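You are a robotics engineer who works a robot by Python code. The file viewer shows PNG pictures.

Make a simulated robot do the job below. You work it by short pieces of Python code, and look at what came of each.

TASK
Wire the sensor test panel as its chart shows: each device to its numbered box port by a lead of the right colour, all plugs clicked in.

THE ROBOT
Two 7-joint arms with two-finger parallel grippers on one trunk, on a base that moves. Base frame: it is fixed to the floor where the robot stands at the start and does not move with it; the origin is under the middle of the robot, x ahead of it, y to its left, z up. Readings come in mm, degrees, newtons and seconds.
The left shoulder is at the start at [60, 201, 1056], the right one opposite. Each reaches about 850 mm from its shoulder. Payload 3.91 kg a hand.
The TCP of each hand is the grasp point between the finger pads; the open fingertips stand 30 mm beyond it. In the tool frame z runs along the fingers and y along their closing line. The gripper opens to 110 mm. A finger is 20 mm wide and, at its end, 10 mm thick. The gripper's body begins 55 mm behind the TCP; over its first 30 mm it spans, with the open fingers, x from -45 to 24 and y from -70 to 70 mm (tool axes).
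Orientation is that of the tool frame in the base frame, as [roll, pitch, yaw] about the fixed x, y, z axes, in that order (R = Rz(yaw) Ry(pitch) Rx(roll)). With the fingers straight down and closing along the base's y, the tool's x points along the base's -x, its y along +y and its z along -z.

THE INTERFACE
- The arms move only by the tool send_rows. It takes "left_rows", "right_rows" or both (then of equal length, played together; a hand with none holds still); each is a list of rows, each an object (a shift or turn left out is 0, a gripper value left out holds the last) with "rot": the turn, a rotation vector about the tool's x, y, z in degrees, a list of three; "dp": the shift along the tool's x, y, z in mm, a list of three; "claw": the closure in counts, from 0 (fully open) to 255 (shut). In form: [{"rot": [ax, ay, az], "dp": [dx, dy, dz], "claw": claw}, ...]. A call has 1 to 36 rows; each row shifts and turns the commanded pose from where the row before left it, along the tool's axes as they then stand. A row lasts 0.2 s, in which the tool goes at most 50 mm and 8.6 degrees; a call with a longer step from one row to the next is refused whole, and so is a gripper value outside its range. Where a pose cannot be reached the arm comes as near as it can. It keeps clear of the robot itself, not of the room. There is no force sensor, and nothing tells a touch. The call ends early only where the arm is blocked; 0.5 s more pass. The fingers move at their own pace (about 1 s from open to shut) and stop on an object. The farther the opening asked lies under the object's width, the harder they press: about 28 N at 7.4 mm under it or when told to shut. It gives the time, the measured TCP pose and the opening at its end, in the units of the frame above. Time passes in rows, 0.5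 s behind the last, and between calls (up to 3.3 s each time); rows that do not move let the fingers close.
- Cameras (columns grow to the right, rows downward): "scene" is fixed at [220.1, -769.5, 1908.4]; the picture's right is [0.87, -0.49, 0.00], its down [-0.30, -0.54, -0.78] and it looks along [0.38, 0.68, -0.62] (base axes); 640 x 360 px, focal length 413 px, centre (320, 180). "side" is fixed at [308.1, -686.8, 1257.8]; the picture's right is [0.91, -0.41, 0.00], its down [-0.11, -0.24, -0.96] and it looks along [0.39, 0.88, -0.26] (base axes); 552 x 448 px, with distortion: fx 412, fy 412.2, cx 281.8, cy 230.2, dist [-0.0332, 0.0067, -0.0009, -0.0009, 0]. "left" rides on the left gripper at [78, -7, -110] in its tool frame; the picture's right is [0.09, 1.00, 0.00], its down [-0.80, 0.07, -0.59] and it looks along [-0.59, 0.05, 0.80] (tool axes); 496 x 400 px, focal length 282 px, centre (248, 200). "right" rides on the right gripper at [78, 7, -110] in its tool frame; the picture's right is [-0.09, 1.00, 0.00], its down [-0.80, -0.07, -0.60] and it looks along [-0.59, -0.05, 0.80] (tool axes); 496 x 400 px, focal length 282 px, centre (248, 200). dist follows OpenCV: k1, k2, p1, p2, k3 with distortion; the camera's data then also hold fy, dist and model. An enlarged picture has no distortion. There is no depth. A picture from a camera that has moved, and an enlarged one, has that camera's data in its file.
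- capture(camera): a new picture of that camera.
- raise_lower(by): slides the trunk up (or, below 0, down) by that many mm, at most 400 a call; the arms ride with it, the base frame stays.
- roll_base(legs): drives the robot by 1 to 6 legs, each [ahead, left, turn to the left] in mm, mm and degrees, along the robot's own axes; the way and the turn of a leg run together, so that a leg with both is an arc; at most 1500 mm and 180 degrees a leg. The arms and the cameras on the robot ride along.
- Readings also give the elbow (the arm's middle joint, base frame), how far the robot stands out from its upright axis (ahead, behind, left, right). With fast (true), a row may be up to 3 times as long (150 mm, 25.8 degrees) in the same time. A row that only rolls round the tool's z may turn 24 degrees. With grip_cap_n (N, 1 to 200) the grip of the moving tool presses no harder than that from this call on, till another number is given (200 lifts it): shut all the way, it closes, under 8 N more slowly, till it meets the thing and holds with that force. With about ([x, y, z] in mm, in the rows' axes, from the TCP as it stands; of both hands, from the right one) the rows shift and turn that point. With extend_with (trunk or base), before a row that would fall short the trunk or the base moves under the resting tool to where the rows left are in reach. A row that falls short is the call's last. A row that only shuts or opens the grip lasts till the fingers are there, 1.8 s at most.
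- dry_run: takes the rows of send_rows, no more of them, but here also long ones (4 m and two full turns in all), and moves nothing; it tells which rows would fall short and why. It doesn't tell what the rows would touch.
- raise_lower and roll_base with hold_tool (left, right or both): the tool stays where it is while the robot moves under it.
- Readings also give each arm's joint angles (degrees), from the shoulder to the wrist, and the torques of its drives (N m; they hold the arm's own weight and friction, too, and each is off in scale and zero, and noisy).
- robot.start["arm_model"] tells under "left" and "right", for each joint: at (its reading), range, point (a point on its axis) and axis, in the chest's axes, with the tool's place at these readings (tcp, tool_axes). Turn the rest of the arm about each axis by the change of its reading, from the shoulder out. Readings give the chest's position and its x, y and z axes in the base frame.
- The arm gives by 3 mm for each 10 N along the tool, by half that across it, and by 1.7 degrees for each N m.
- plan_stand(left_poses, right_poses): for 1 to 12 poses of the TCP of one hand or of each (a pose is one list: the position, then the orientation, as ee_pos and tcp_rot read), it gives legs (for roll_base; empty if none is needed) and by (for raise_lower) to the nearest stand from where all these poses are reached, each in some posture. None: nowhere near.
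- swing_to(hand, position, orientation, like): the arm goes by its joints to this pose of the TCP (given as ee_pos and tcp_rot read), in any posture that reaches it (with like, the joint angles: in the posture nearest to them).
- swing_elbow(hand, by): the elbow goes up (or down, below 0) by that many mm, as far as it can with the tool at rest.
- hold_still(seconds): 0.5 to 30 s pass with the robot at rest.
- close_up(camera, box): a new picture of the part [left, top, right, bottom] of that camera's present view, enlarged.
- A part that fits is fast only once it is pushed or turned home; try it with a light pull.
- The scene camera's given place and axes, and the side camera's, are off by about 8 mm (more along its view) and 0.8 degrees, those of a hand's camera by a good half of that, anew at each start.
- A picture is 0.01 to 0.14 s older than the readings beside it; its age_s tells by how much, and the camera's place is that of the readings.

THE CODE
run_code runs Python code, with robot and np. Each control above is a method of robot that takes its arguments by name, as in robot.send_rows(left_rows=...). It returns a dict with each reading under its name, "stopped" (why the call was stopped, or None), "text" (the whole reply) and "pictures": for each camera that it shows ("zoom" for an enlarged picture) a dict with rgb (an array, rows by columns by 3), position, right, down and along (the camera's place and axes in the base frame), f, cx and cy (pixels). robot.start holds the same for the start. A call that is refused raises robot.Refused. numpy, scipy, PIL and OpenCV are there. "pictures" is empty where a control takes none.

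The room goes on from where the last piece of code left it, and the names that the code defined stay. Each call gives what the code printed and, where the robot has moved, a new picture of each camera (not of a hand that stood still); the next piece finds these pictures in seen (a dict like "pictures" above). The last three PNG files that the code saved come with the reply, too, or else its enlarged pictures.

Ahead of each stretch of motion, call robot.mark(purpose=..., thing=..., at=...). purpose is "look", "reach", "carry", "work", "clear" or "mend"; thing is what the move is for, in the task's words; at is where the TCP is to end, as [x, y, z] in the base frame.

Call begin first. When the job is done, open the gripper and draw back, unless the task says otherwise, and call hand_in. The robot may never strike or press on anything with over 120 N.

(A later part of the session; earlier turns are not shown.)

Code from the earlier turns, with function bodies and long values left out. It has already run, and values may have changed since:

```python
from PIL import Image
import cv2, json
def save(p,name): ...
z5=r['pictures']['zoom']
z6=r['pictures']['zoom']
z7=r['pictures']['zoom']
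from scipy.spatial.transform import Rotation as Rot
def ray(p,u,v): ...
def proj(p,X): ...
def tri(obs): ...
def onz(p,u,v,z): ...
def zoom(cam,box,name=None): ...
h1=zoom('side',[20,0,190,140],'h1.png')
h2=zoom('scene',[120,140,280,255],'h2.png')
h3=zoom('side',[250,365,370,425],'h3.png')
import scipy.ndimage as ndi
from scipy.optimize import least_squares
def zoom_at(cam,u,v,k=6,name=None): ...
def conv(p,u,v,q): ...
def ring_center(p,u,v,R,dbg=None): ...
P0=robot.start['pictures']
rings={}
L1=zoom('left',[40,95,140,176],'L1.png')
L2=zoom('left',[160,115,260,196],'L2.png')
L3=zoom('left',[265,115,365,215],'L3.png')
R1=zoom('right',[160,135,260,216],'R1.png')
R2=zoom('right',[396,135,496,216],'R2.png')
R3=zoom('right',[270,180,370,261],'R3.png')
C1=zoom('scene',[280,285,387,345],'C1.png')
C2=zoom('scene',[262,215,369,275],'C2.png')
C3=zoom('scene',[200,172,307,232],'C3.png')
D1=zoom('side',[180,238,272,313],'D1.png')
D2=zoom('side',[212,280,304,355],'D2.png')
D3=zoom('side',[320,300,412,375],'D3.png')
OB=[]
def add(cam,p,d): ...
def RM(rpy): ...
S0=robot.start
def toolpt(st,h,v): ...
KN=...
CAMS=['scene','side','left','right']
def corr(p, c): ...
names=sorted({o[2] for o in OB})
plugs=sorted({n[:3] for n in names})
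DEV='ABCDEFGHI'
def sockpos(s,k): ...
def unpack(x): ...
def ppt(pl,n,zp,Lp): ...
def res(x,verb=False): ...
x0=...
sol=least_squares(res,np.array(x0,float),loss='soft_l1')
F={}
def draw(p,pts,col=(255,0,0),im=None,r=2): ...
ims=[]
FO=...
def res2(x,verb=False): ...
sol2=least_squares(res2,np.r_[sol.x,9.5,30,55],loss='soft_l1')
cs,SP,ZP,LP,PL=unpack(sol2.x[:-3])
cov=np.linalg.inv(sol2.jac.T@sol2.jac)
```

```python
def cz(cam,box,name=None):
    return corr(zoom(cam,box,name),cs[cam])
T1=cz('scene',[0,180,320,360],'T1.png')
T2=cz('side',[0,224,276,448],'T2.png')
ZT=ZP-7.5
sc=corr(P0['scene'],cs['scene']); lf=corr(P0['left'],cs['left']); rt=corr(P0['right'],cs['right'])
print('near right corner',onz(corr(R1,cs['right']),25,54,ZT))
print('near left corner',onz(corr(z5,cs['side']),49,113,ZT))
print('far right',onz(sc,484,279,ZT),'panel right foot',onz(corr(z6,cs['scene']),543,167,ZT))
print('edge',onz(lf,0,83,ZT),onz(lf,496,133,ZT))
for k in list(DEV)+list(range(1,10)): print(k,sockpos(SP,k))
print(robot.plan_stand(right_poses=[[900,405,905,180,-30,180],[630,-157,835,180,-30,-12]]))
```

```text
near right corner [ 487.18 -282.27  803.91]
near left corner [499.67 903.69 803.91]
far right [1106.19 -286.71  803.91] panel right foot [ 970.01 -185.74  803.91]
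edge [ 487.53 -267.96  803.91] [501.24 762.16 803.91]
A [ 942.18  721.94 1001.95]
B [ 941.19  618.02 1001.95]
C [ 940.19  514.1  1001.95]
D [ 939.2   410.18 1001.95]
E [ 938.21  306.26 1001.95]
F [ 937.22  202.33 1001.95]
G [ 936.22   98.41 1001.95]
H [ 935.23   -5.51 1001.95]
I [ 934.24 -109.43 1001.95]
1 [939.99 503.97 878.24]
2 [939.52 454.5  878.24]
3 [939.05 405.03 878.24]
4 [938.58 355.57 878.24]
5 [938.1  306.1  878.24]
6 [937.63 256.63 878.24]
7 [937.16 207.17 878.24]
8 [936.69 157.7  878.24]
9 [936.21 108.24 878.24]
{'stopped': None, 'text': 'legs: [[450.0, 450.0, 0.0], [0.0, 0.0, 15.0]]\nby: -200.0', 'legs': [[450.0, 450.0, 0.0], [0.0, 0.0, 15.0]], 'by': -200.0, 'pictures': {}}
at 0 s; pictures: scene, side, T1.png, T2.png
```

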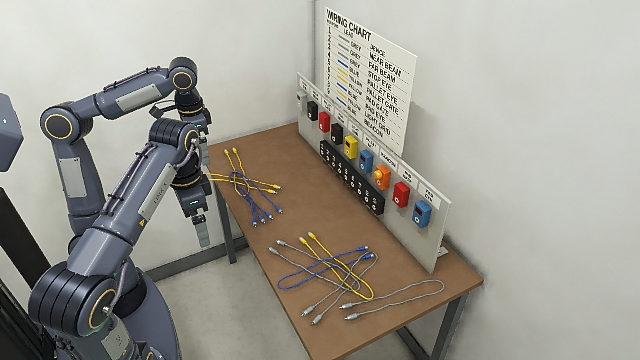

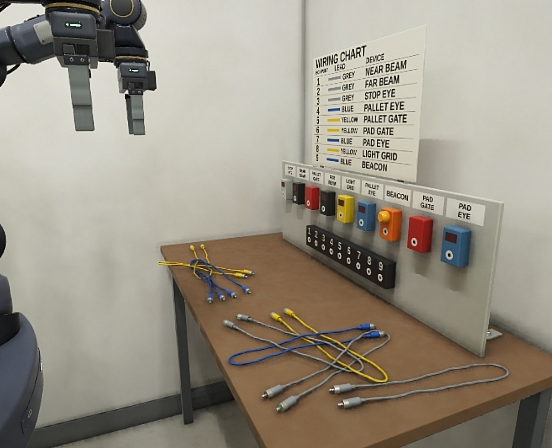

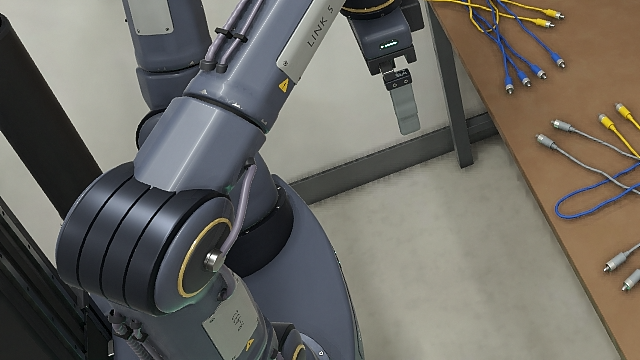

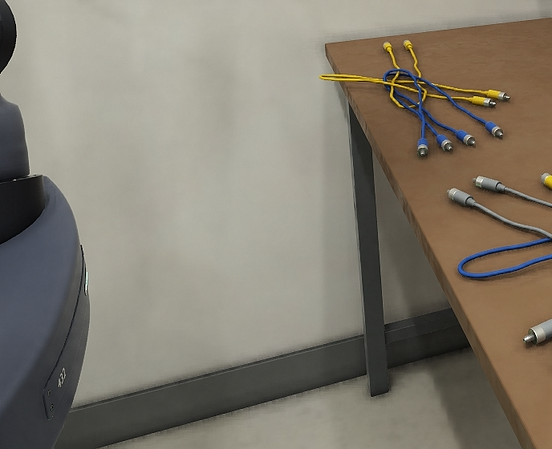

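```python
for nm,p,uv in (('side',T2,(90,300)),('side',T2,(75,215)),('side',T2,(55,440)),('scene',T1,(368,330)),('scene',T1,(335,265))):
    o,d=ray(p,*uv); print(nm,uv,[o+d*(y-o[1])/d[1] for y in (-150,-75,0,75)])
AM=robot.start['arm_model']
def rotm(a,t):
    K=np.array([[0,-a[2],a[1]],[a[2],0,-a[0]],[-a[1],a[0],0]]); return np.eye(3)+np.sin(t)*K+(1-np.cos(t))*K@K
_A={h:dict(ax=[np.array(a)/np.linalg.norm(a) for a in AM[h]['axis']],pt=np.array(AM[h]['point']),at=np.array(AM[h]['at']),rg=np.array(AM[h]['range']),tcp=np.array(AM[h]['tcp']),R=Rot.from_matrix(np.array(AM[h]['tool_axes']).T).as_matrix()) for h in AM}
def fk(h,q,full=False):
    A=_A[h]; R=np.eye(3); t=np.zeros(3); pts=[];axs=[]
    for i in range(7):
        pts.append(R@A['pt'][i]+t); axs.append(R@A['ax'][i])
        Ri=rotm(A['ax'][i],np.radians(q[i]-A['at'][i])); t=t+R@(A['pt'][i]-Ri@A['pt'][i]); R=R@Ri
    P=R@A['tcp']+t; Rt=R@A['R']
    return (P,Rt,np.array(pts),np.array(axs)) if full else (P,Rt)
def ik(h,P,R,q0,it=60,ns=0.0):
    A=_A[h]; q=np.array(q0,float); lo=A['rg'][:,0]+2; hi=A['rg'][:,1]-2; mid=(lo+hi)/2
    for k in range(it):
        p,r,pts,axs=fk(h,q,True)
        e=np.r_[(P-p)/300,Rot.from_matrix(R@r.T).as_rotvec()]
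        if np.linalg.norm(e)<2e-4 and (ns==0 or k>15): break
        J=np.vstack([np.cross(axs,p-pts).T/300,axs.T])
        W=np.ones(7)
        for _ in range(2):
            Jw=J*W; Ji=(Jw.T@np.linalg.inv(Jw@Jw.T+1e-4*np.eye(6)))*W[:,None]
            dq=Ji@e
            if ns: 
                g=-((q-mid)/(hi-mid))**5*ns*W
                dq=dq+(np.eye(7)-Ji@J)@g
            bad=((q<=lo+1e-6)&(dq<0))|((q>=hi-1e-6)&(dq>0))
            if not bad.any(): break
            W=W*~bad
        dq=np.degrees(dq); m=np.abs(dq).max()
        if m>15: dq*=15/m
        q=np.clip(q+dq,lo,hi)
    p,r=fk(h,q)
    return q,np.linalg.norm(P-p)+300*np.linalg.norm(Rot.from_matrix(R@r.T).as_rotvec())
def GR(yaw,th): return RM([180,th,180+yaw])
def margin(h,q): rg=_A[h]['rg']; return min((q-rg[:,0]).min(),(rg[:,1]-q).min())
def tochest(b,P,R):
    Rb=rotm([0,0,1],np.radians(b[3] if len(b)>3 else 0))
    return Rb.T@(np.array(P,float)-[b[0],b[1],1055.5+b[2]]),Rb.T@R
def follow(h,b,way,q0,n=8):
    # way: list of (P,yaw,th); returns joint list at the waypoints and worst error
    q=np.array(q0,float); out=[]; prev=None
    for w in way:
        worst=0
        if prev is None: seq=[w]
        else: seq=[(np.array(prev[0])+(np.array(w[0])-prev[0])*s,prev[1]+(w[1]-prev[1])*s,prev[2]+(w[2]-prev[2])*s) for s in np.linspace(0,1,n+1)[1:]]
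        for P,y,t in seq:
            q,e=ik(h,*tochest(b,P,GR(y,t)),q,ns=0.1); worst=max(worst,e)
        out.append((q.copy(),worst)); prev=w
    return out
np.set_printoptions(precision=0)
for h in ('right','left'):
  for b in ([150,200,0],[220,200,0],[220,200,90],[220,200,-100]):
    print(h,b)
    q0=_A[h]['at']
    for P in ([908,504,903],[908,405,903],[908,256,903],[908,108,903],[908,-109,1027],[908,410,1027],[908,722,1027]):
        o=follow(h,b,[(fk(h,q0)[0]+[b[0],b[1],1055.5+b[2]],0,0),(P,0,30)],q0)
        print('  ',P,o[-1][0],round(o[-1][1]))
```

```text
side (90, 300) [array([ 215.81, -150.  ,  951.57]), array([202.85, -75.  , 909.19]), array([189.88,   0.  , 866.81]), array([176.92,  75.  , 824.43])]
side (75, 215) [array([ 215.6 , -150.  , 1011.67]), array([202.61, -75.  , 977.65]), array([189.62,   0.  , 943.62]), array([176.62,  75.  , 909.6 ])]
side (55, 440) [array([ 183.27, -150.  ,  856.7 ]), array([165.78, -75.  , 801.13]), array([148.29,  -0.  , 745.57]), array([130.8,  75. , 690. ])]
scene (368, 330) [array([ 192.48, -150.  ,  964.24]), array([188.86, -75.  , 850.55]), array([185.24,   0.  , 736.86]), array([181.61,  75.  , 623.17])]
scene (335, 265) [array([ 184.98, -150.  , 1105.69]), array([ 180.45,  -75.  , 1009.16]), array([175.92,   0.  , 912.63]), array([171.39,  75.  , 816.1 ])]
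right [150, 200, 0]
   [908, 504, 903] [-40. 102. -75.   4.  41.  56.  42.] 155
   [908, 405, 903] [-34.  98. -38.   4.   4.  59.  37.] 85
   [908, 256, 903] [-23.  94. -21.   4. -11.  63.  26.] 1
   [908, 108, 903] [-18.  73. -21.  42.  -7.  41.  15.] 0
   [908, -109, 1027] [ -1.  59. -23.  32.   6.  57. -12.] 0
   [908, 410, 1027] [-37.  90. -51.   4.  18.  66.  34.] 105
   [908, 722, 1027] [ -51.   99. -124.    4.   90.   54.   48.] 347
right [220, 200, 0]
   [908, 504, 903] [-43. 101. -38.   4.   2.  61.  47.] 94
   [908, 405, 903] [-37.  98. -22.   4. -13.  65.  41.] 19
   [908, 256, 903] [-35.  74. -22.  51. -15.  40.  36.] 0
   [908, 108, 903] [-24.  61. -23.  68. -12.  28.  21.] 0
   [908, -109, 1027] [ -7.  44. -25.  62.   4.  44. -14.] 0
   [908, 410, 1027] [-40.  89. -27.   4.  -7.  73.  38.] 41
   [908, 722, 1027] [ -55.   99. -121.    4.   86.   59.   51.] 297
right [220, 200, 90]
   [908, 504, 903] [-41. 108. -36.   4.  -1.  54.  50.] 98
   [908, 405, 903] [-35. 106. -22.   4. -15.  58.  44.] 22
   [908, 256, 903] [-32.  83. -23.  50. -16.  32.  40.] 0
   [908, 108, 903] [-21.  71. -23.  67. -13.  19.  24.] 0
   [908, -109, 1027] [ -2.  50. -20.  67.   3.  32. -15.] 0
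   [908, 410, 1027] [-38.  96. -23.   4. -12.  67.  41.] 25
   [908, 722, 1027] [ -54.  105. -120.    4.   85.   55.   54.] 287
right [220, 200, -100]
   [908, 504, 903] [-46.  94. -47.   4.  12.  67.  44.] 105
   [908, 405, 903] [-40.  90. -25.   4.  -9.  72.  38.] 32
   [908, 256, 903] [-37.  67. -22.  46. -13.  52.  32.] 0
   [908, 108, 903] [-27.  53. -24.  64. -10.  41.  18.] 0
   [908, -109, 1027] [-10.  41. -27.  49.   4.  60. -12.] 0
   [908, 410, 1027] [-43.  81. -40.   4.   6.  78.  35.] 73
   [908, 722, 1027] [ -53.   92.   99.    4. -135.   64.   53.] 321
left [150, 200, 0]
   [908, 504, 903] [  6.  64.  -7.  43. -11.  41.  -6.] 0
   [908, 405, 903] [ -4.  66.  -8.  47. -18.  39.   8.] 0
   [908, 256, 903] [-16.  74.  -9.  38. -24.  45.  24.] 0
   [908, 108, 903] [-25.  95.  -5.   4. -28.  62.  30.] 18
   [908, -109, 1027] [-40.  92.  21.   4. -57.  63.  43.] 173
   [908, 410, 1027] [ -7.  59.  -9.  38. -15.  55.   4.] 0
   [908, 722, 1027] [ 23.  67.   6.   4. -11.  70. -28.] 51
left [220, 200, 0]
   [908, 504, 903] [  5.  51.  -8.  69. -14.  28.  -3.] 0
   [908, 405, 903] [ -7.  54. -11.  72. -22.  26.  14.] 0
   [908, 256, 903] [-22.  62. -12.  66. -29.  32.  35.] 0
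   [908, 108, 903] [-32.  77. -10.  44. -30.  46.  44.] 0
   [908, -109, 1027] [-44.  91.  11.   4. -46.  69.  45.] 114
   [908, 410, 1027] [-10.  44. -10.  65. -19.  43.  10.] 0
   [908, 722, 1027] [ 23.  55.  -9.  25.   5.  65. -32.] 0
left [220, 200, 90]
   [908, 504, 903] [  9.  61.  -8.  68. -16.  19.  -2.] 0
   [908, 405, 903] [ -4.  64. -13.  71. -24.  17.  17.] 0
   [908, 256, 903] [-20.  72. -15.  64. -31.  23.  40.] 0
   [908, 108, 903] [-30.  86. -11.  42. -32.  39.  48.] 0
   [908, -109, 1027] [-43.  98.   8.   4. -44.  64.  48.] 100
   [908, 410, 1027] [ -7.  50. -11.  71. -21.  31.  12.] 0
   [908, 722, 1027] [ 26.  58.  -7.  35.   5.  52. -35.] 0
left [220, 200, -100]
   [908, 504, 903] [  1.  44.  -9.  64. -12.  41.  -4.] 0
   [908, 405, 903] [-10.  46. -10.  67. -20.  39.  11.] 0
   [908, 256, 903] [-24.  54. -10.  61. -26.  44.  30.] 0
   [908, 108, 903] [-34.  71.  -9.  38. -27.  58.  39.] 0
   [908, -109, 1027] [-46.  84.  17.   4. -52.  74.  43.] 143
   [908, 410, 1027] [-13.  41. -11.  53. -16.  59.   6.] 0
   [908, 722, 1027] [ 22.  57.  -6.   4.   1.  82. -29.] 17
at 0 s; pictures: none, as the robot has not moved
```

```python
np.set_printoptions(precision=1)
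robot.mark(purpose='reach',thing='stand in front of the sensor test panel',at=[539,228,1282])
r=robot.roll_base(legs=[[240,306,0]]); print(r['text']); ST=r
```

```text
t: 2.7
left_ee_pos: [626.4, 525.3, 1270.0]
left_tcp_rot: [-179.9, -0.2, -179.8]
left_finger_gap: 110.0
left_joint angles: [-21.5, 8.0, -0.2, 70.0, -19.6, 108.6, 16.1]
left_joint torques: [-2.38, -5.52, 2.06, -6.24, 0.06, 0.05, 0.0]
left_elbow: [338.9, 605.3, 1378.3]
right_ee_pos: [538.1, 228.0, 1281.3]
right_tcp_rot: [-180.0, -0.3, -179.8]
right_finger_gap: 110.3
right_joint angles: [-63.0, 7.7, -17.6, 77.5, -12.3, 109.2, 42.6]
right_joint torques: [-1.68, -2.74, 1.09, -6.22, -0.02, 0.01, 0.0]
right_elbow: [320.2, 29.0, 1383.7]
trunk travel left (down, up): [-500.0, 90.0]
robot x, y, heading: [237.0, 307.6, 0.3]
stands out: [436.0, 287.0, 373.0, 357.0]
chest position: [239.4, 307.4, 1054.6]
chest axes: [[1.0, 0.003, -0.0014], [-0.003, 1.0, -0.0004], [0.0014, 0.0004, 1.0]]
at 3 s; pictures: scene, right, left, side
```

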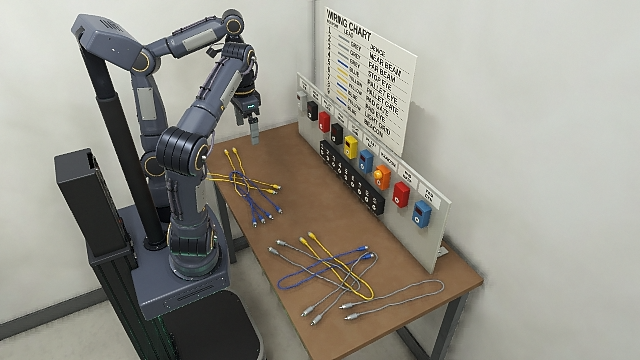

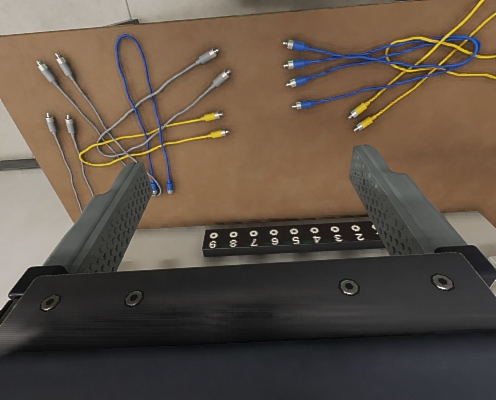

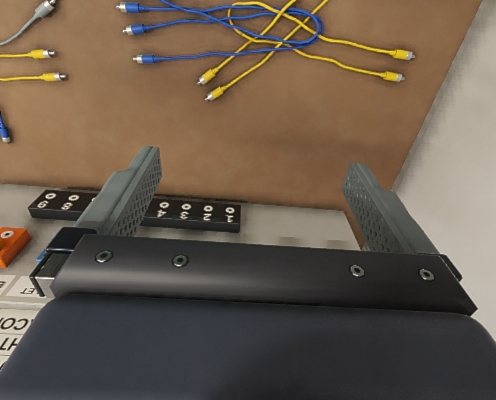

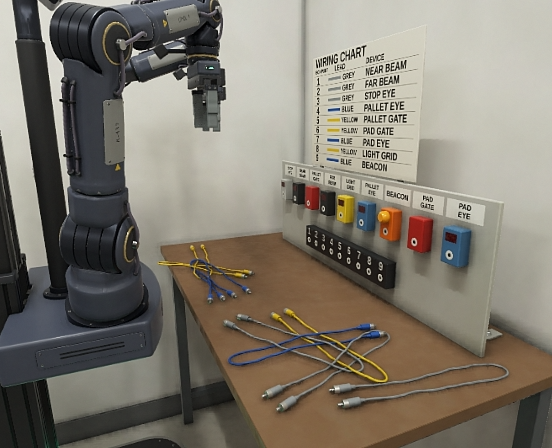

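```python
np.set_printoptions(precision=2)
def camrel(st,h,p):
    R=RM(st[h+'_tcp_rot']); M=np.stack([p['right'],p['down'],p['along']],1)
    return R.T@(p['position']-np.array(st[h+'_ee_pos'])), R.T@M
for h in ('left','right'):
    a=camrel(S0,h,P0[h]); b=camrel(ST,h,seen[h])
    print(h,a[0],b[0],np.degrees(Rot.from_matrix(a[1].T@b[1]).as_rotvec()))
    for st in (S0,ST):
        p,R=fk(h,st[h+'_joint angles']); C=np.array(st['chest axes']).T
        print('  fk',C@p+st['chest position'],st[h+'_ee_pos'])
V1=zoom('right',[200,195,300,275],'V1.png'); V2=zoom('right',[285,195,385,275],'V2.png'); V3=zoom('left',[150,175,250,255],'V3.png')
print(V1['position'],seen['right']['position'])
```

```text
left [  77.89   -3.89 -109.46] [  79.09   -5.21 -107.42] [ 0.01 -0.02  0.09]
  fk [ 388.2   218.71 1270.08] [388.6, 216.8, 1268.8]
  fk [ 625.32  526.34 1269.04] [626.4, 525.3, 1270.0]
right [  78.49    6.3  -109.26] [  79.95    8.08 -110.58] [-0.22  0.01  0.05]
  fk [ 297.88  -78.56 1281.87] [299.2, -77.9, 1282.0]
  fk [ 535.78  229.25 1280.89] [538.1, 228.0, 1281.3]
[ 458.7  235.8 1392.3] [ 458.7  235.8 1392.3]
at 3 s; pictures: V1.png, V2.png, V3.png
```

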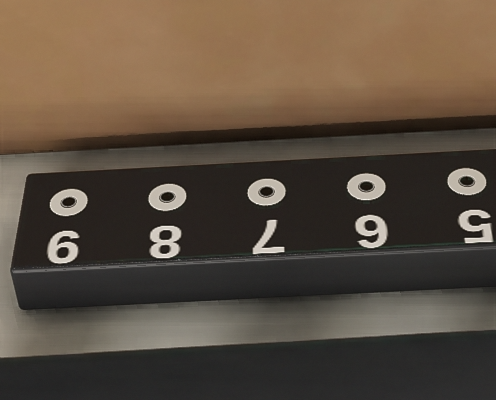

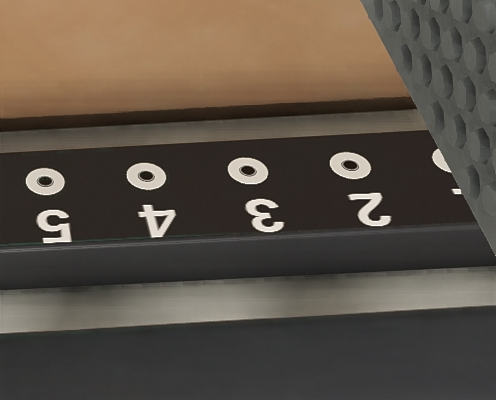

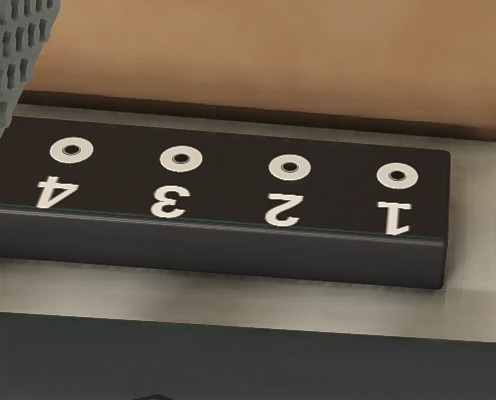

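```python
V4=zoom('right',[20,45,140,142],'V4.png'); V5=zoom('right',[140,45,260,142],'V5.png'); V6=zoom('right',[272,35,392,135],'V6.png')
```

```text
at 3 s; pictures: V4.png, V5.png, V6.png
```

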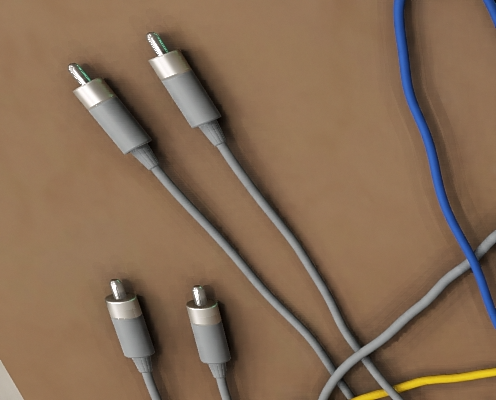

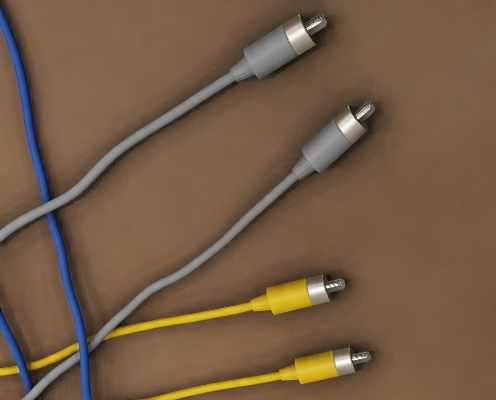

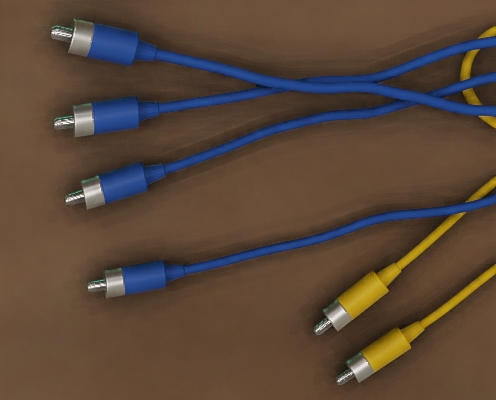

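```python
V7=zoom('left',[110,0,240,105],'V7.png'); V8=zoom('left',[290,0,420,105],'V8.png'); V9=zoom('right',[65,85,205,200],'V9.png')
```

```text
at 3 s; pictures: V7.png, V8.png, V9.png
```

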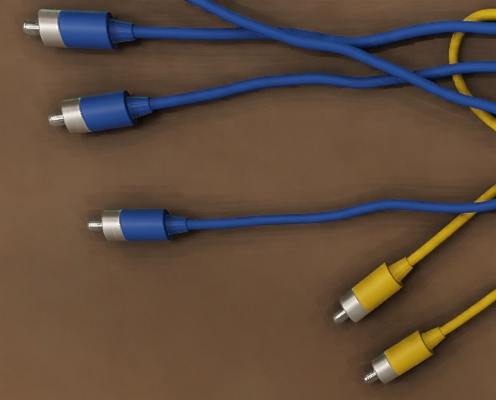

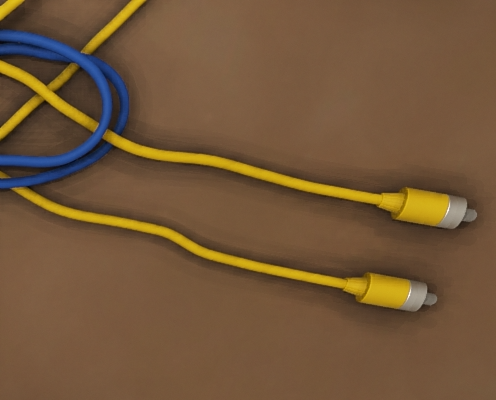

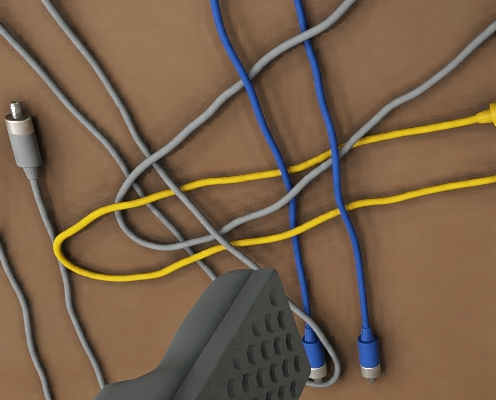

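```python
def orth(M): U,_,Vt=np.linalg.svd(M); return U@Vt
def camM(p): return orth(np.stack([p['right'],p['down'],p['along']],1))
MN={}
for h,y in (('left',-7),('right',7)):
    MN[h]=(np.array([78,y,-110.]),orth(camrel(S0,h,P0[h])[1]+camrel(ST,h,seen[h])[1]))
def toolpose(st,h,p=None):
    R1=RM(st[h+'_tcp_rot']); P1=np.array(st[h+'_ee_pos'],float)
    pf,Rf=fk(h,st[h+'_joint angles']); C=orth(np.array(st['chest axes']).T); P2=C@pf+st['chest position']; R2=C@Rf
    if p is None: return (P1+0.5*P2)/1.5,orth(R1+0.5*R2)
    R3=camM(p)@MN[h][1].T; R=orth(R1+0.5*R2+R3); P3=p['position']-R@MN[h][0]
    return (P1+0.5*P2+P3)/2.5,R
VIEWS={}
for h in ('left','right'):
    VIEWS[h+'0']=(h,*toolpose(S0,h,P0[h])); VIEWS[h+'1']=(h,*toolpose(ST,h,seen[h]))
FIX={c:(np.array(P0[c]['position'],float),camM(P0[c])) for c in ('scene','side')}
G=[] # (view, (f,cx,cy), spec, u, v, sigma)
def K(p): return (p['f'],p['cx'],p['cy'])
for c,p,n,u,v in OB: G.append((c if c in FIX else c+'0',K(p),('plug',n),u,v,2))
for (c,k),(p,cc,w) in rings.items(): G.append((c,K(p),('sock',k),cc[0],cc[1],0.5))
for c,p,vw,X,u,v in [('side',h1,'right0',[10,-65,30],186,418),('side',h1,'right0',[-10,-65,30],247,419),('side',h1,'left0',[10,-65,30],373,433),('side',h1,'left0',[-10,-65,30],408,433),('side',h1,'left0',[10,55,30],357,430),('scene',h2,'right0',[10,-65,30],322,337),('scene',h2,'right0',[-10,-65,30],353,326),('scene',h2,'left0',[10,-65,30],333,80),('scene',h2,'left0',[-10,-65,30],353,74)]:
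    G.append((c,K(p),('tool',vw,np.array(X,float)),u,v,2.5))
for h,p,sx,sy,u,v in FO: G.append((h+'0',K(p),('pad',h+'0',sx,sy),u,v,3))
def addp(vw,p,d,sg=2):
    for k,uv in d.items(): G.append((vw,K(p),('plug',k),uv[0],uv[1],sg))
def adds(vw,p,d,R=26):
    for k,uv in d.items():
        c=ring_center(p,*uv,R); G.append((vw,K(p),('sock',k),c[0],c[1],0.5))
adds('right1',V1,{9:(68,202),8:(167,197),7:(266,191),6:(366,186)}); adds('right1',V2,{5:(45,181),4:(146,176),3:(247,171),2:(349,165)})
adds('left1',V3,{4:(71,150),3:(180,159),2:(289,167),1:(397,175)})
addp('right1',V4,{'g2b.t':(73,67),'g2b.e':(154,166),'g2a.t':(153,36),'g2a.e':(219,143),'g1b.t':(115,283),'g1b.e':(146,371),'g1a.t':(198,289),'g1a.e':(220,376)})
addp('right1',V5,{'g3a.t':(324,19),'g3a.e':(234,75),'g3b.t':(372,104),'g3b.e':(296,174),'y1a.t':(343,284),'y1a.e':(252,305),'y1b.t':(369,356),'y1b.e':(281,375)})
addp('right1',V6,{'b2a.t':(53,32),'b2a.e':(156,54),'b2b.t':(55,124),'b2b.e':(158,109),'b2c.t':(67,200),'b2c.e':(163,170),'b2d.t':(89,288),'b2d.e':(184,270),'y2a.t':(317,331),'y2a.e':(398,267),'y2b.t':(339,381),'y2b.e':(421,325)})
addp('left1',V7,{'b2b.t':(25,28),'b2b.e':(133,32),'b2c.t':(50,121),'b2c.e':(150,104),'b2d.t':(89,226),'b2d.e':(187,225),'y2a.t':(336,320),'y2a.e':(409,263),'y2b.t':(366,380),'y2b.e':(442,332)})
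addp('left1',V8,{'y3a.t':(475,216),'y3a.e':(381,200),'y3b.t':(436,300),'y3b.e':(346,285)})
addp('scene',z7,{'y3a.e':(205,73),'y3b.e':(235,66)},2)
plugs=sorted({g[2][1][:3] for g in G if g[2][0]=='plug'})
class Cal: pass
CAL=Cal(); CAL.cs={c:cs[c].copy() for c in CAMS}; CAL.SP=SP.copy(); CAL.ZP=ZP; CAL.LP=LP; CAL.pad=np.array([9.3,29.5,55.1]); CAL.PL={k:v.copy() for k,v in PL.items()}; CAL.dv={}
CAL.PL['y3a']=np.array([600,800,85.]); CAL.PL['y3b']=np.array([640,790,85.])
def rv(v): return Rot.from_rotvec(np.radians(v)).as_matrix()
def mount(h,c=None):
    c=CAL.cs[h] if c is None else c
    return MN[h][0]+MN[h][1]@c[3:],MN[h][1]@rv(c[:3])
def BA(verb=True):
    vs=list(VIEWS); pk=list(CAL.PL)
    x0=np.concatenate([CAL.cs[c] for c in CAMS]+[CAL.SP,[CAL.ZP,CAL.LP],CAL.pad]+[CAL.PL[k] for k in pk]+[CAL.dv.get(v,np.zeros(6)) for v in vs])
    def un(x):
        C=Cal(); C.cs={c:x[6*i:6*i+6] for i,c in enumerate(CAMS)}; C.SP=x[24:33]; C.ZP=x[33]; C.LP=x[34]; C.pad=x[35:38]
        C.PL={k:x[38+3*i:41+3*i] for i,k in enumerate(pk)}; o=38+3*len(pk); C.dv={v:x[o+6*i:o+6*i+6] for i,v in enumerate(vs)}; return C
    def f(x,verb=False):
        C=un(x); r=[]; cam={}; tool={}
        for c in CAMS:
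            sg=(0.5,5) if c in FIX else (0.3,3.5); r+=list(C.cs[c][:3]/sg[0])+list(C.cs[c][3:5]/sg[1])+[C.cs[c][5]/sg[1]/1.6]
        for c in FIX: cam[c]=(FIX[c][0]+FIX[c][1]@C.cs[c][3:],FIX[c][1]@rv(C.cs[c][:3]))
        for v in vs:
            h,P,R=VIEWS[v]; d=C.dv[v]; r+=list(d[:3]/0.1)+list(d[3:]/0.7)
            P=P+d[3:]; R=rv(d[:3])@R; tool[v]=(P,R); m,M=mount(h,C.cs[h]); cam[v]=(P+R@m,R@M)
        r+=[(C.pad[0]-9.5)/1,(C.pad[1]-30)/1,(C.pad[2]-55)/0.4]
        for vw,k,sp,u,v,sg in G:
            if sp[0]=='plug': X=ppt(C.PL,sp[1],C.ZP,C.LP)
            elif sp[0]=='sock': X=sockpos(C.SP,sp[1])
            elif sp[0]=='tool': X=tool[sp[1]][0]+tool[sp[1]][1]@sp[2]
            elif sp[0]=='pad': X=tool[sp[1]][0]+tool[sp[1]][1]@np.array([sp[2]*C.pad[0],sp[3]*C.pad[2],C.pad[1]])
            c=cam[vw][1].T@(X-cam[vw][0]); e=np.array([k[1]+k[0]*c[0]/c[2]-u-.5,k[2]+k[0]*c[1]/c[2]-v-.5]); r+=[e[0]/sg,e[1]/sg]
            if verb and np.abs(e).max()>2*sg: print(vw,sp,e)
        return np.array(r)
    s=least_squares(f,x0,loss='soft_l1',x_scale='jac'); C=un(s.x); f(s.x,verb)
    CAL.__dict__.update(C.__dict__)
    sd=un(np.sqrt(np.diag(np.linalg.inv(s.jac.T@s.jac))))
    if verb:
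        print('cs',C.cs,'\nSP',C.SP,sd.SP,'\nZP',C.ZP,sd.ZP,'LP',C.LP,'pad',C.pad); print('dv',C.dv)
import time; t=time.time(); BA(); print(time.time()-t)
for k in CAL.PL: print(k,CAL.PL[k])
```

```text
right0 ('pad', 'right0', -1, -1) [ 0.73 10.54]
cs {'scene': array([-0.33, -0.12, -0.37,  2.81,  3.98, -1.21]), 'side': array([ 0.86, -0.04,  0.3 ,  3.05,  3.49, -5.95]), 'left': array([ 0.21, -0.07,  0.06, -3.74, -1.06, -9.74]), 'right': array([-0.42,  0.1 , -0.1 , -0.21, -4.43,  4.32])} 
SP [ 943.74  309.36   -0.62  104.84 1000.02   -0.05    0.14   49.9   875.28] [1.63 1.14 0.1  0.25 1.35 0.37 0.46 0.12 1.5 ] 
ZP 807.3646135728458 1.3463514857193106 LP 48.338209459852685 pad [ 9.41 29.43 55.64]
dv {'left0': array([ 0.05,  0.02, -0.  ,  0.24,  0.27,  0.06]), 'left1': array([-0.03, -0.01, -0.02, -0.11, -0.07,  0.14]), 'right0': array([ 0.03, -0.03, -0.02,  0.06,  0.18, -0.11]), 'right1': array([-0.01,  0.01,  0.01, -0.24, -0.24, -0.01])}
26.776806831359863
b1a [856.98   4.89 -10.32]
b1b [854.46 -33.98  -9.93]
b2a [ 541.01  292.88 -105.19]
b2b [579.28 293.39 -86.78]
b2c [614.34 298.44 -77.45]
b2d [658.19 310.08 -84.44]
g1a [ 636.47 -157.36  167.67]
g1b [ 629.86 -197.3   170.21]
g2a [ 523.63 -124.5  -168.16]
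g2b [ 532.91 -166.3  -161.03]
g3a [541.83 174.05 113.12]
g3b [578.63 190.88 124.66]
y1a [661.08 166.43  98.2 ]
y1b [700.55 174.39  97.76]
y2a [691.46 429.36 -50.68]
y2b [720.5  444.72 -54.8 ]
y3a [607.46 830.56  86.83]
y3b [646.43 827.68  86.65]
at 3 s; pictures: none, as the robot has not moved
```

```python
from scipy.interpolate import PchipInterpolator
EST={h:[VIEWS[h+'1'][1]+CAL.dv[h+'1'][3:],rv(CAL.dv[h+'1'][:3])@VIEWS[h+'1'][2]] for h in ('left','right')}
CMD={h:[EST[h][0].copy(),EST[h][1].copy()] for h in EST}
YT={h:np.array([0.,0.]) for h in EST}   # yaw, tilt of the commanded pose (unwrapped)
LOG=[]
def claw(w): return int(round(np.clip(255*(1-w/110),0,255)))
def plan(h,way,v=42,w=7.8,start=None,ease=2.0):
    """way: list of (P,yaw,tilt). Smooth curve through them; returns list of (P,R,s)."""
    P0_,R0_=CMD[h] if start is None else start[:2]
    y0=YT[h] if start is None else start[2]
    pts=np.array([np.r_[P0_,y0]]+[np.r_[np.array(p,float),y,t] for p,y,t in way])
    dR0=Rot.from_matrix(R0_@GR(*y0).T).as_rotvec()
    seg=np.array([max(np.linalg.norm(b[:3]-a[:3])/v,np.linalg.norm(b[3:]-a[3:])/w,1e-3) for a,b in zip(pts[:-1],pts[1:])])
    s=np.r_[0,np.cumsum(seg)]; f=PchipInterpolator(s,pts) if len(pts)>2 else (lambda u:pts[0]+np.multiply.outer(np.asarray(u)/s[-1],pts[1]-pts[0]))
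    u=np.linspace(0,s[-1],600); X=f(u); d=np.diff(X,axis=0)
    c=np.r_[0,np.cumsum(np.maximum(np.linalg.norm(d[:,:3],axis=1)/v,np.linalg.norm(d[:,3:],axis=1)/w))]
    n=max(1,int(np.ceil(c[-1]+ease)))
    sp=np.minimum(1,np.minimum(np.arange(n)+1,n-np.arange(n))/(ease+1.0)); prog=np.cumsum(sp)/sp.sum()*c[-1]
    out=[]
    for pr in prog:
        uu=np.interp(pr,c,u); x=f(uu); k=max(0,1-uu/s[1])
        out.append((x[:3].copy(),Rot.from_rotvec(dR0*k).as_matrix()@GR(x[3],x[4]),x[3:].copy(),np.interp(uu,s,np.arange(len(s)))))
    return out
def torows(h,poses,claws=None):
    P,R=CMD[h]; rows=[]
    for i,ps in enumerate(poses):
        row={'dp':[float(a) for a in R.T@(ps[0]-P)],'rot':[float(a) for a in np.degrees(Rot.from_matrix(R.T@ps[1]).as_rotvec())]}
        if claws is not None and claws[i] is not None: row['claw']=int(claws[i])
        rows.append(row); P,R=ps[0],ps[1]
    return rows
def run(h,poses,claws=None,**kw):
    global ST
    claws=[None]*len(poses) if claws is None else claws
    for i in range(0,len(poses),36):
        ps=poses[i:i+36]
        r=robot.send_rows(**{h+'_rows':torows(h,ps,claws[i:i+36])},**kw); ST=r
        CMD[h]=[ps[-1][0].copy(),ps[-1][1].copy()]; YT[h]=ps[-1][2].copy()
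        if r['stopped']: print('STOPPED',r['stopped'],r['text']); break
    report(h); return r
def report(h):
    P,R=toolpose(ST,h); LOG.append((h,CMD[h][0].copy(),CMD[h][1].copy(),dict((k,v) for k,v in ST.items() if k!='pictures')))
    print(h,'t',ST['t'],'cmd',CMD[h][0],YT[h],'meas-cmd',P-CMD[h][0],np.degrees(Rot.from_matrix(R@CMD[h][1].T).as_rotvec()),'gap',ST[h+'_finger_gap'],'\n   q',ST[h+'_joint angles'],'tq',ST[h+'_joint torques'],'chest z',ST['chest position'][2])
def dry(h,poses):
    if len(poses)>36: poses=[poses[int(round(i))] for i in np.linspace(0,len(poses)-1,37)[1:]]
    return robot.dry_run(**{h+'_rows':torows(h,poses)})['text']
TH=30.; UPZ=24.1; AX=38.5
def avec(yaw): return np.array([np.cos(np.radians(yaw)),np.sin(np.radians(yaw)),0])
Z=np.array([0,0,1.])
def grasp_of(pl): return np.array([pl[0],pl[1],CAL.ZP])-AX*avec(pl[2])+UPZ*Z
pl=CAL.PL['y1b']; g=grasp_of(pl); print(g)
ps=plan('right',[(g+[-20,10,170],pl[2]*0.85,TH*0.85),(g+45*Z,pl[2],TH)])
print(len(ps),dry('right',ps))
ps2=ps+plan('right',[(g,pl[2],TH),(g+[20,20,120],pl[2]*.8,TH),([885,259,899],0,TH)],start=ps[-1])
print(dry('right',ps2))
```

```text
[705.75 136.24 831.46]
17 every row is in reach
every row is in reach
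at 3 s; pictures: scene, side
```

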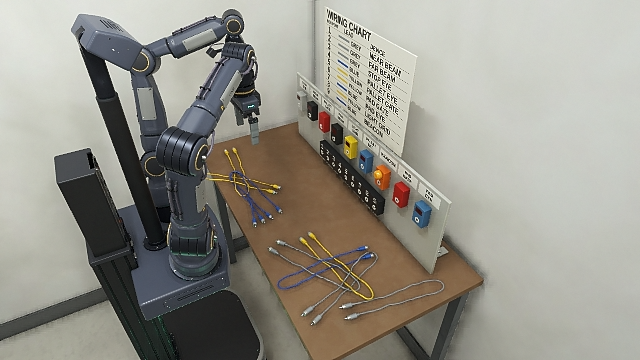

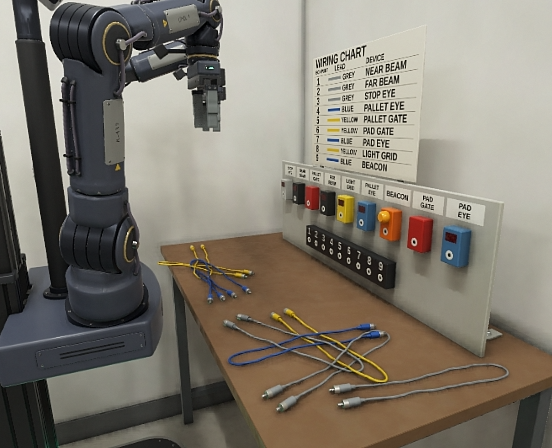

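```python
robot.mark(purpose='reach',thing='first yellow lead, plug for port 6',at=[float(a) for a in g])
r=run('right',ps,[claw(32)]*len(ps))
```

```text
right t 7.1 cmd [705.75 136.24 876.46] [97.76 30.  ] meas-cmd [-2.12 -0.83 -2.25] [ 0.2  -0.19 -0.21] gap 32.0 
   q [-2.5, 41.2, -16.5, 99.0, 26.5, 49.5, -126.2] tq [-5.59, -14.17, 1.05, -3.38, 0.22, 0.38, 0.06] chest z 1053.8
at 7 s; pictures: scene, right, side
```

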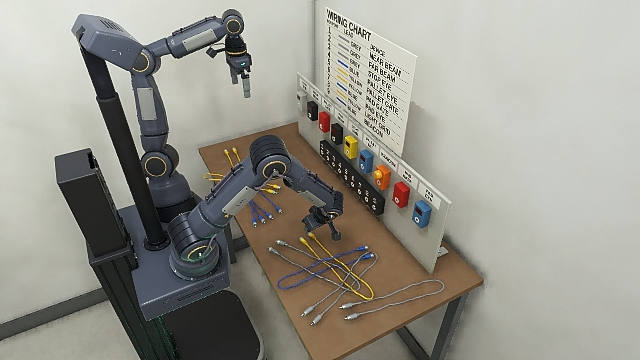

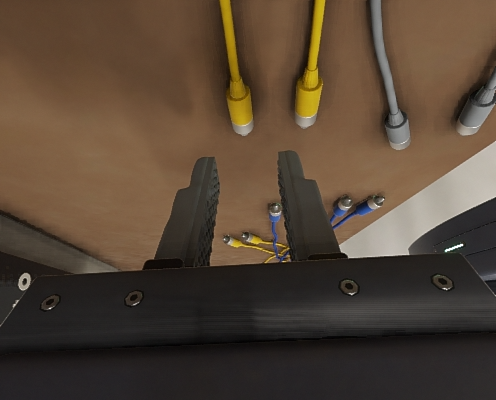

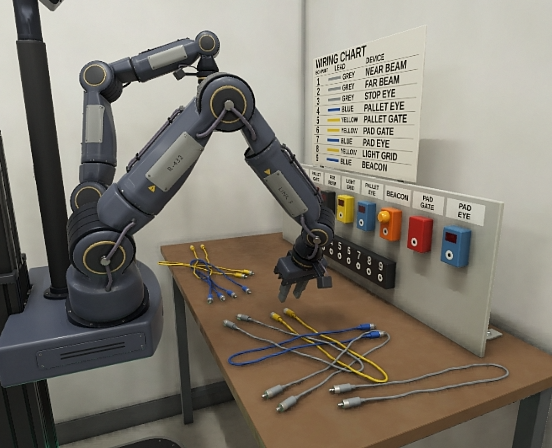

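```python
def hcam(h,p,pose):
    m,M=mount(h); q=dict(p); q['position']=pose[0]+pose[1]@m; q['right'],q['down'],q['along']=(pose[1]@M).T; return q
def circ(C,a,r,n=48):
    e1=np.cross(a,[0.01,0.02,1.]); e1/=np.linalg.norm(e1); e2=np.cross(a,e1); t=np.linspace(0,2*np.pi,n+1)
    return C+r*(np.outer(np.cos(t),e1)+np.outer(np.sin(t),e2))
PLUG=[(0,2.7),(9,2.7),(9,7.5),(18.5,7.5),(39,7.5),(39,4.5),(48.3,3.2)]
def poly(im,p,X,col):
    uv=proj(p,X)-.5; cv2.polylines(im,[np.round(uv*8).astype(np.int32)],False,col,1,cv2.LINE_AA,3)
def drawplug(im,p,T,a,col=(255,0,0)):
    for s,r in PLUG: poly(im,p,circ(T-s*a,a,r),col)
    return im
def up2(p,k=2):
    q=dict(p); q['rgb']=cv2.resize(p['rgb'],None,fx=k,fy=k,interpolation=cv2.INTER_CUBIC); q['f']=p['f']*k;q['cx']=p['cx']*k;q['cy']=p['cy']*k; return q
pose=toolpose(ST,'right',seen['right'])
W1=zoom('right',[215,55,335,152]); q=up2(hcam('right',W1,pose)); im=q['rgb'].copy()
for n in ('y1a','y1b'):
    pl=CAL.PL[n]; drawplug(im,q,np.array([pl[0],pl[1],CAL.ZP]),avec(pl[2]))
Image.fromarray(im).save('t.png')
W2=zoom('right',[190,135,310,232],'W2.png')
W3=zoom('side',[262,245,354,320],'W3.png')
```

```text
at 7 s; pictures: t.png, W2.png, W3.png
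```

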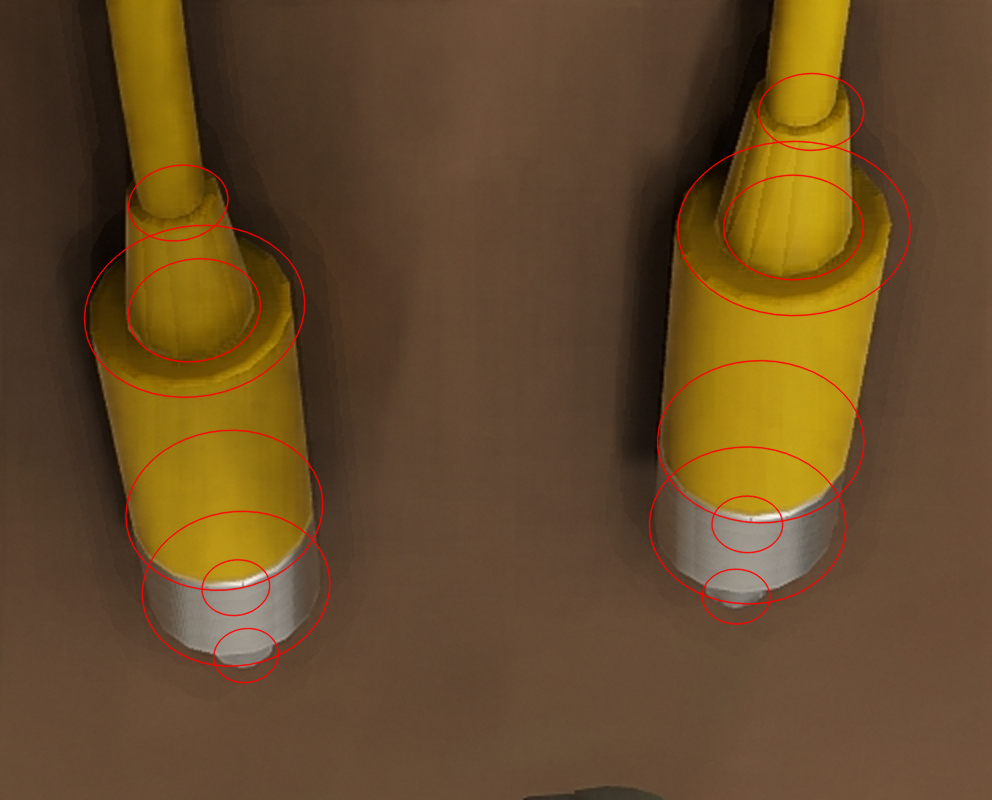

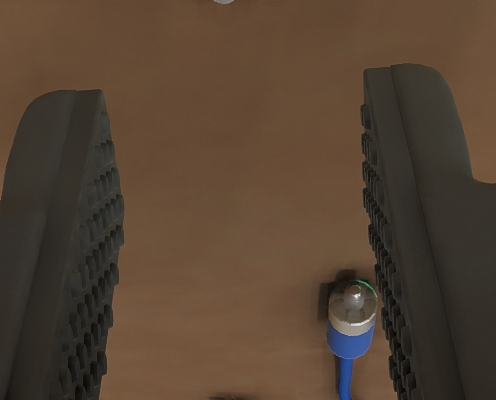

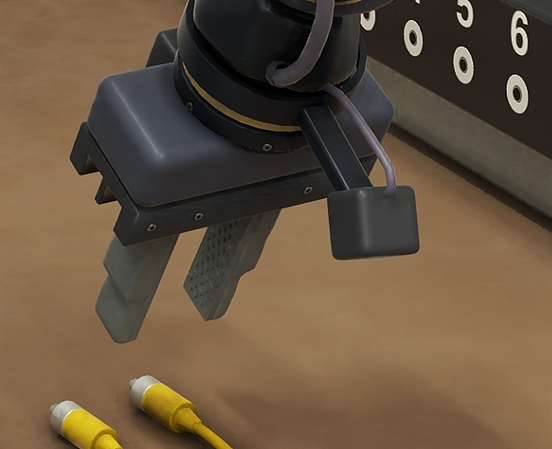

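```python
PLUG=[(0.5,2.6),(9,7.0),(18.5,7.0),(39,7.0),(39,4.3),(48.3,3.0)]
def rebase(h,pose,k=0.8,kr=0.6):
    P,R=CMD[h]; CMD[h]=[P+k*(pose[0]-P),Rot.from_rotvec(kr*Rot.from_matrix(pose[1]@R.T).as_rotvec()).as_matrix()@R]
def stay(ps): return (ps[0],ps[1],ps[2],ps[3])
rebase('right',pose,1.0)
pl=CAL.PL['y1b']; UPZ=24.2; CAL.ZP=807.1
g=grasp_of(pl)
ps=plan('right',[(g,pl[2],TH)],v=18)
ps=ps+[ps[-1]]
r=run('right',ps,[None]*(len(ps)-1)+[255])
pose=toolpose(ST,'right',zoom('right',[0,0,496,400]))
W1=zoom('right',[200,115,300,196],'W1.png')
W3=zoom('side',[250,270,342,345],'W3.png')
```

```text
right t 9.3 cmd [705.75 136.24 831.3 ] [97.76 30.  ] meas-cmd [2.09 1.64 2.66] [0.19 0.03 0.25] gap 12.8 
   q [0.5, 47.1, -14.4, 97.2, 27.5, 46.0, -129.0] tq [-5.13, -14.61, 1.24, -3.37, 0.27, 0.31, 0.01] chest z 1053.8
at 9 s; pictures: scene, right, side, W1.png, W3.png
```

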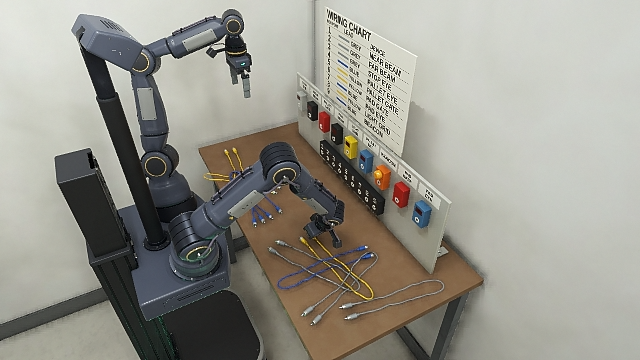

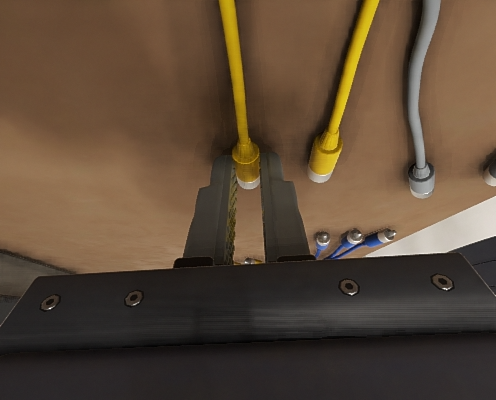

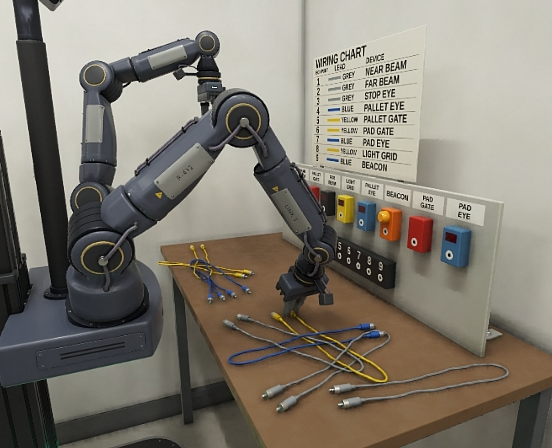

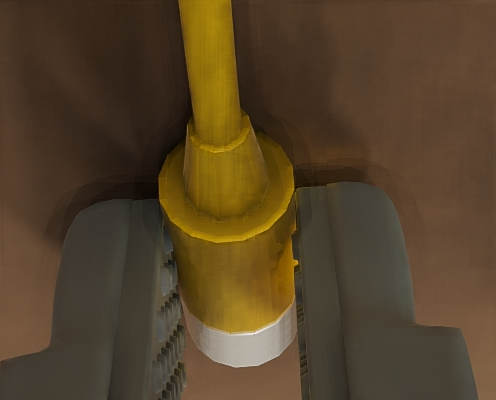

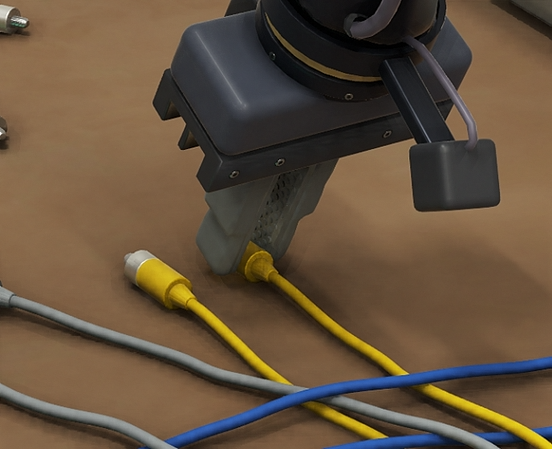

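```python
def sample(im,uv):
    return np.stack([ndi.map_coordinates(im[...,c],[uv[...,1]-.5,uv[...,0]-.5],order=1,mode='nearest') for c in range(3)],-1)
def axis_of(yaw,pitch): return np.array([np.cos(np.radians(yaw))*np.cos(np.radians(pitch)),np.sin(np.radians(yaw))*np.cos(np.radians(pitch)),np.sin(np.radians(pitch))])
GEO=dict(r=7.0,rs=7.0,s1=9.0,s2=18.5,s3=39.0)
def plug_contours(p,x,geo=None,sides=True):
    """x: tip xyz, yaw, pitch. returns 3D points, tangents, ids"""
    geo=GEO if geo is None else geo
    T=x[:3]; a=axis_of(x[3],x[4]); c=p['position']-T; u=c-a*(c@a); d=np.linalg.norm(u); u/=d; w=np.cross(a,u)
    lim=np.arccos(geo['r']/d); P=[];Tn=[];I=[]
    def arc(s,r,t,i):
        for tt in t: P.append(T-s*a+r*(np.cos(tt)*u+np.sin(tt)*w)); Tn.append(-np.sin(tt)*u+np.cos(tt)*w); I.append(i)
    arc(geo['s1'],geo['rs'],np.linspace(-1.2,1.2,25),0); arc(geo['s2'],geo['r'],np.linspace(-1.2,1.2,25),1)
    arc(geo['s3'],geo['r'],np.r_[np.linspace(1.6,2.5,10),-np.linspace(1.6,2.5,10)],2)
    if sides:
        for sg in (-1,1):
            for s in np.linspace(geo['s2']+1,geo['s3']-1,10): P.append(T-s*a+geo['r']*(np.cos(lim)*u+sg*np.sin(lim)*w)); Tn.append(a); I.append(3)
    return np.array(P),np.array(Tn),np.array(I)
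def edge_search(p,im,P,Tn,N):
    uv=proj(p,P); t=proj(p,P+0.05*Tn)-uv; t/=np.linalg.norm(t,axis=1)[:,None]; n=np.stack([-t[:,1],t[:,0]],1)
    ks=np.arange(-N,N+.01,0.25); S=sum(sample(im,uv[:,None]+ks[None,:,None]*n[:,None]+o*t[:,None]) for o in(-1.5,0,1.5))/3
    g=np.linalg.norm(S[:,4:]-S[:,:-4],axis=2); kk=ks[2:-2]; gw=g*(1-0.3*(kk/N)**2); j=gw.argmax(1)
    return uv+kk[j][:,None]*n,n,g[np.arange(len(j)),j]
def prep(p): return ndi.gaussian_filter(np.sqrt(p['rgb'].astype(float))*16,(0.7,0.7,0))
def fit_plug(p,x0,prior=None,Ns=(14,8,4,3),freegeo=False,sides=True,show=None):
    im=prep(p); x=np.array(x0,float); geo=dict(GEO); gk=['r','rs','s1','s3'] if freegeo else []
    for N in Ns:
        P,Tn,I=plug_contours(p,x,geo,sides); E,n,gs=edge_search(p,im,P,Tn,N); wt=np.clip(gs/10,0.15,1)
        def f(y):
            ge=dict(geo,**dict(zip(gk,y[5:]))); P,_,_=plug_contours(p,y[:5],ge,sides)
            r=((proj(p,P)-E)*n).sum(1)*wt/0.7
            return np.r_[r,prior(y[:5])] if prior else r
        s=least_squares(f,np.r_[x,[geo[k] for k in gk]],loss='cauchy' if N<10 else 'soft_l1'); x=s.x[:5]; geo.update(zip(gk,s.x[5:]))
    rms=np.median(np.abs(s.fun[:len(E)]))*0.7
    if show is not None:
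        k=show.shape[1]/p['rgb'].shape[1]
        for e in E: cv2.circle(show,(int(e[0]*k),int(e[1]*k)),1,(0,255,0),-1)
        for e in proj(p,plug_contours(p,x,geo,sides)[0]): cv2.circle(show,(int(e[0]*k),int(e[1]*k)),1,(255,0,0),-1)
    return (x,geo,rms) if freegeo else (x,rms)
pose0=toolpose(LOG[0][3],'right')
Wa=zoom('right',[285,115,368,182]); Wb=zoom('right',[206,128,289,195]); Wc=zoom('right',[380,140,463,207])
ims=[]
for W,n in ((Wa,'y1a'),(Wb,'y1b')):
    p=hcam('right',W,pose); pl=CAL.PL[n]; im=up2(p)['rgb']; drawplug(im,up2(p),np.array([pl[0],pl[1],CAL.ZP]),avec(pl[2]),(0,0,255))
    print(n,pl,fit_plug(p,[pl[0],pl[1],CAL.ZP,pl[2],0],prior=lambda y:[(y[2]-807.1)/0.02,y[4]/0.02],freegeo=True,show=im,Ns=(25,14,8,4,3)))
    ims.append(im)
Image.fromarray(np.hstack(ims)).save('t.png'); print(pose[0])
```

```text
y1a [661.08 166.43  98.2 ] (array([661.68, 166.89, 807.1 ,  98.6 ,  -0.  ]), {'r': np.float64(6.9078659098614725), 'rs': np.float64(6.740943150092379), 's1': np.float64(8.74361059353333), 's2': 18.5, 's3': np.float64(38.59767865704545)}, np.float64(0.4406987458433853))
y1b [700.55 174.39  97.76] (array([702.15, 174.81, 807.1 ,  97.35,  -0.  ]), {'r': np.float64(6.861967951802915), 'rs': np.float64(6.8001726907396165), 's1': np.float64(8.97417217042201), 's2': 18.5, 's3': np.float64(38.54391795222495)}, np.float64(0.3160733410916167))
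[707.1  137.36 833.71]
at 9 s; pictures: t.png
```

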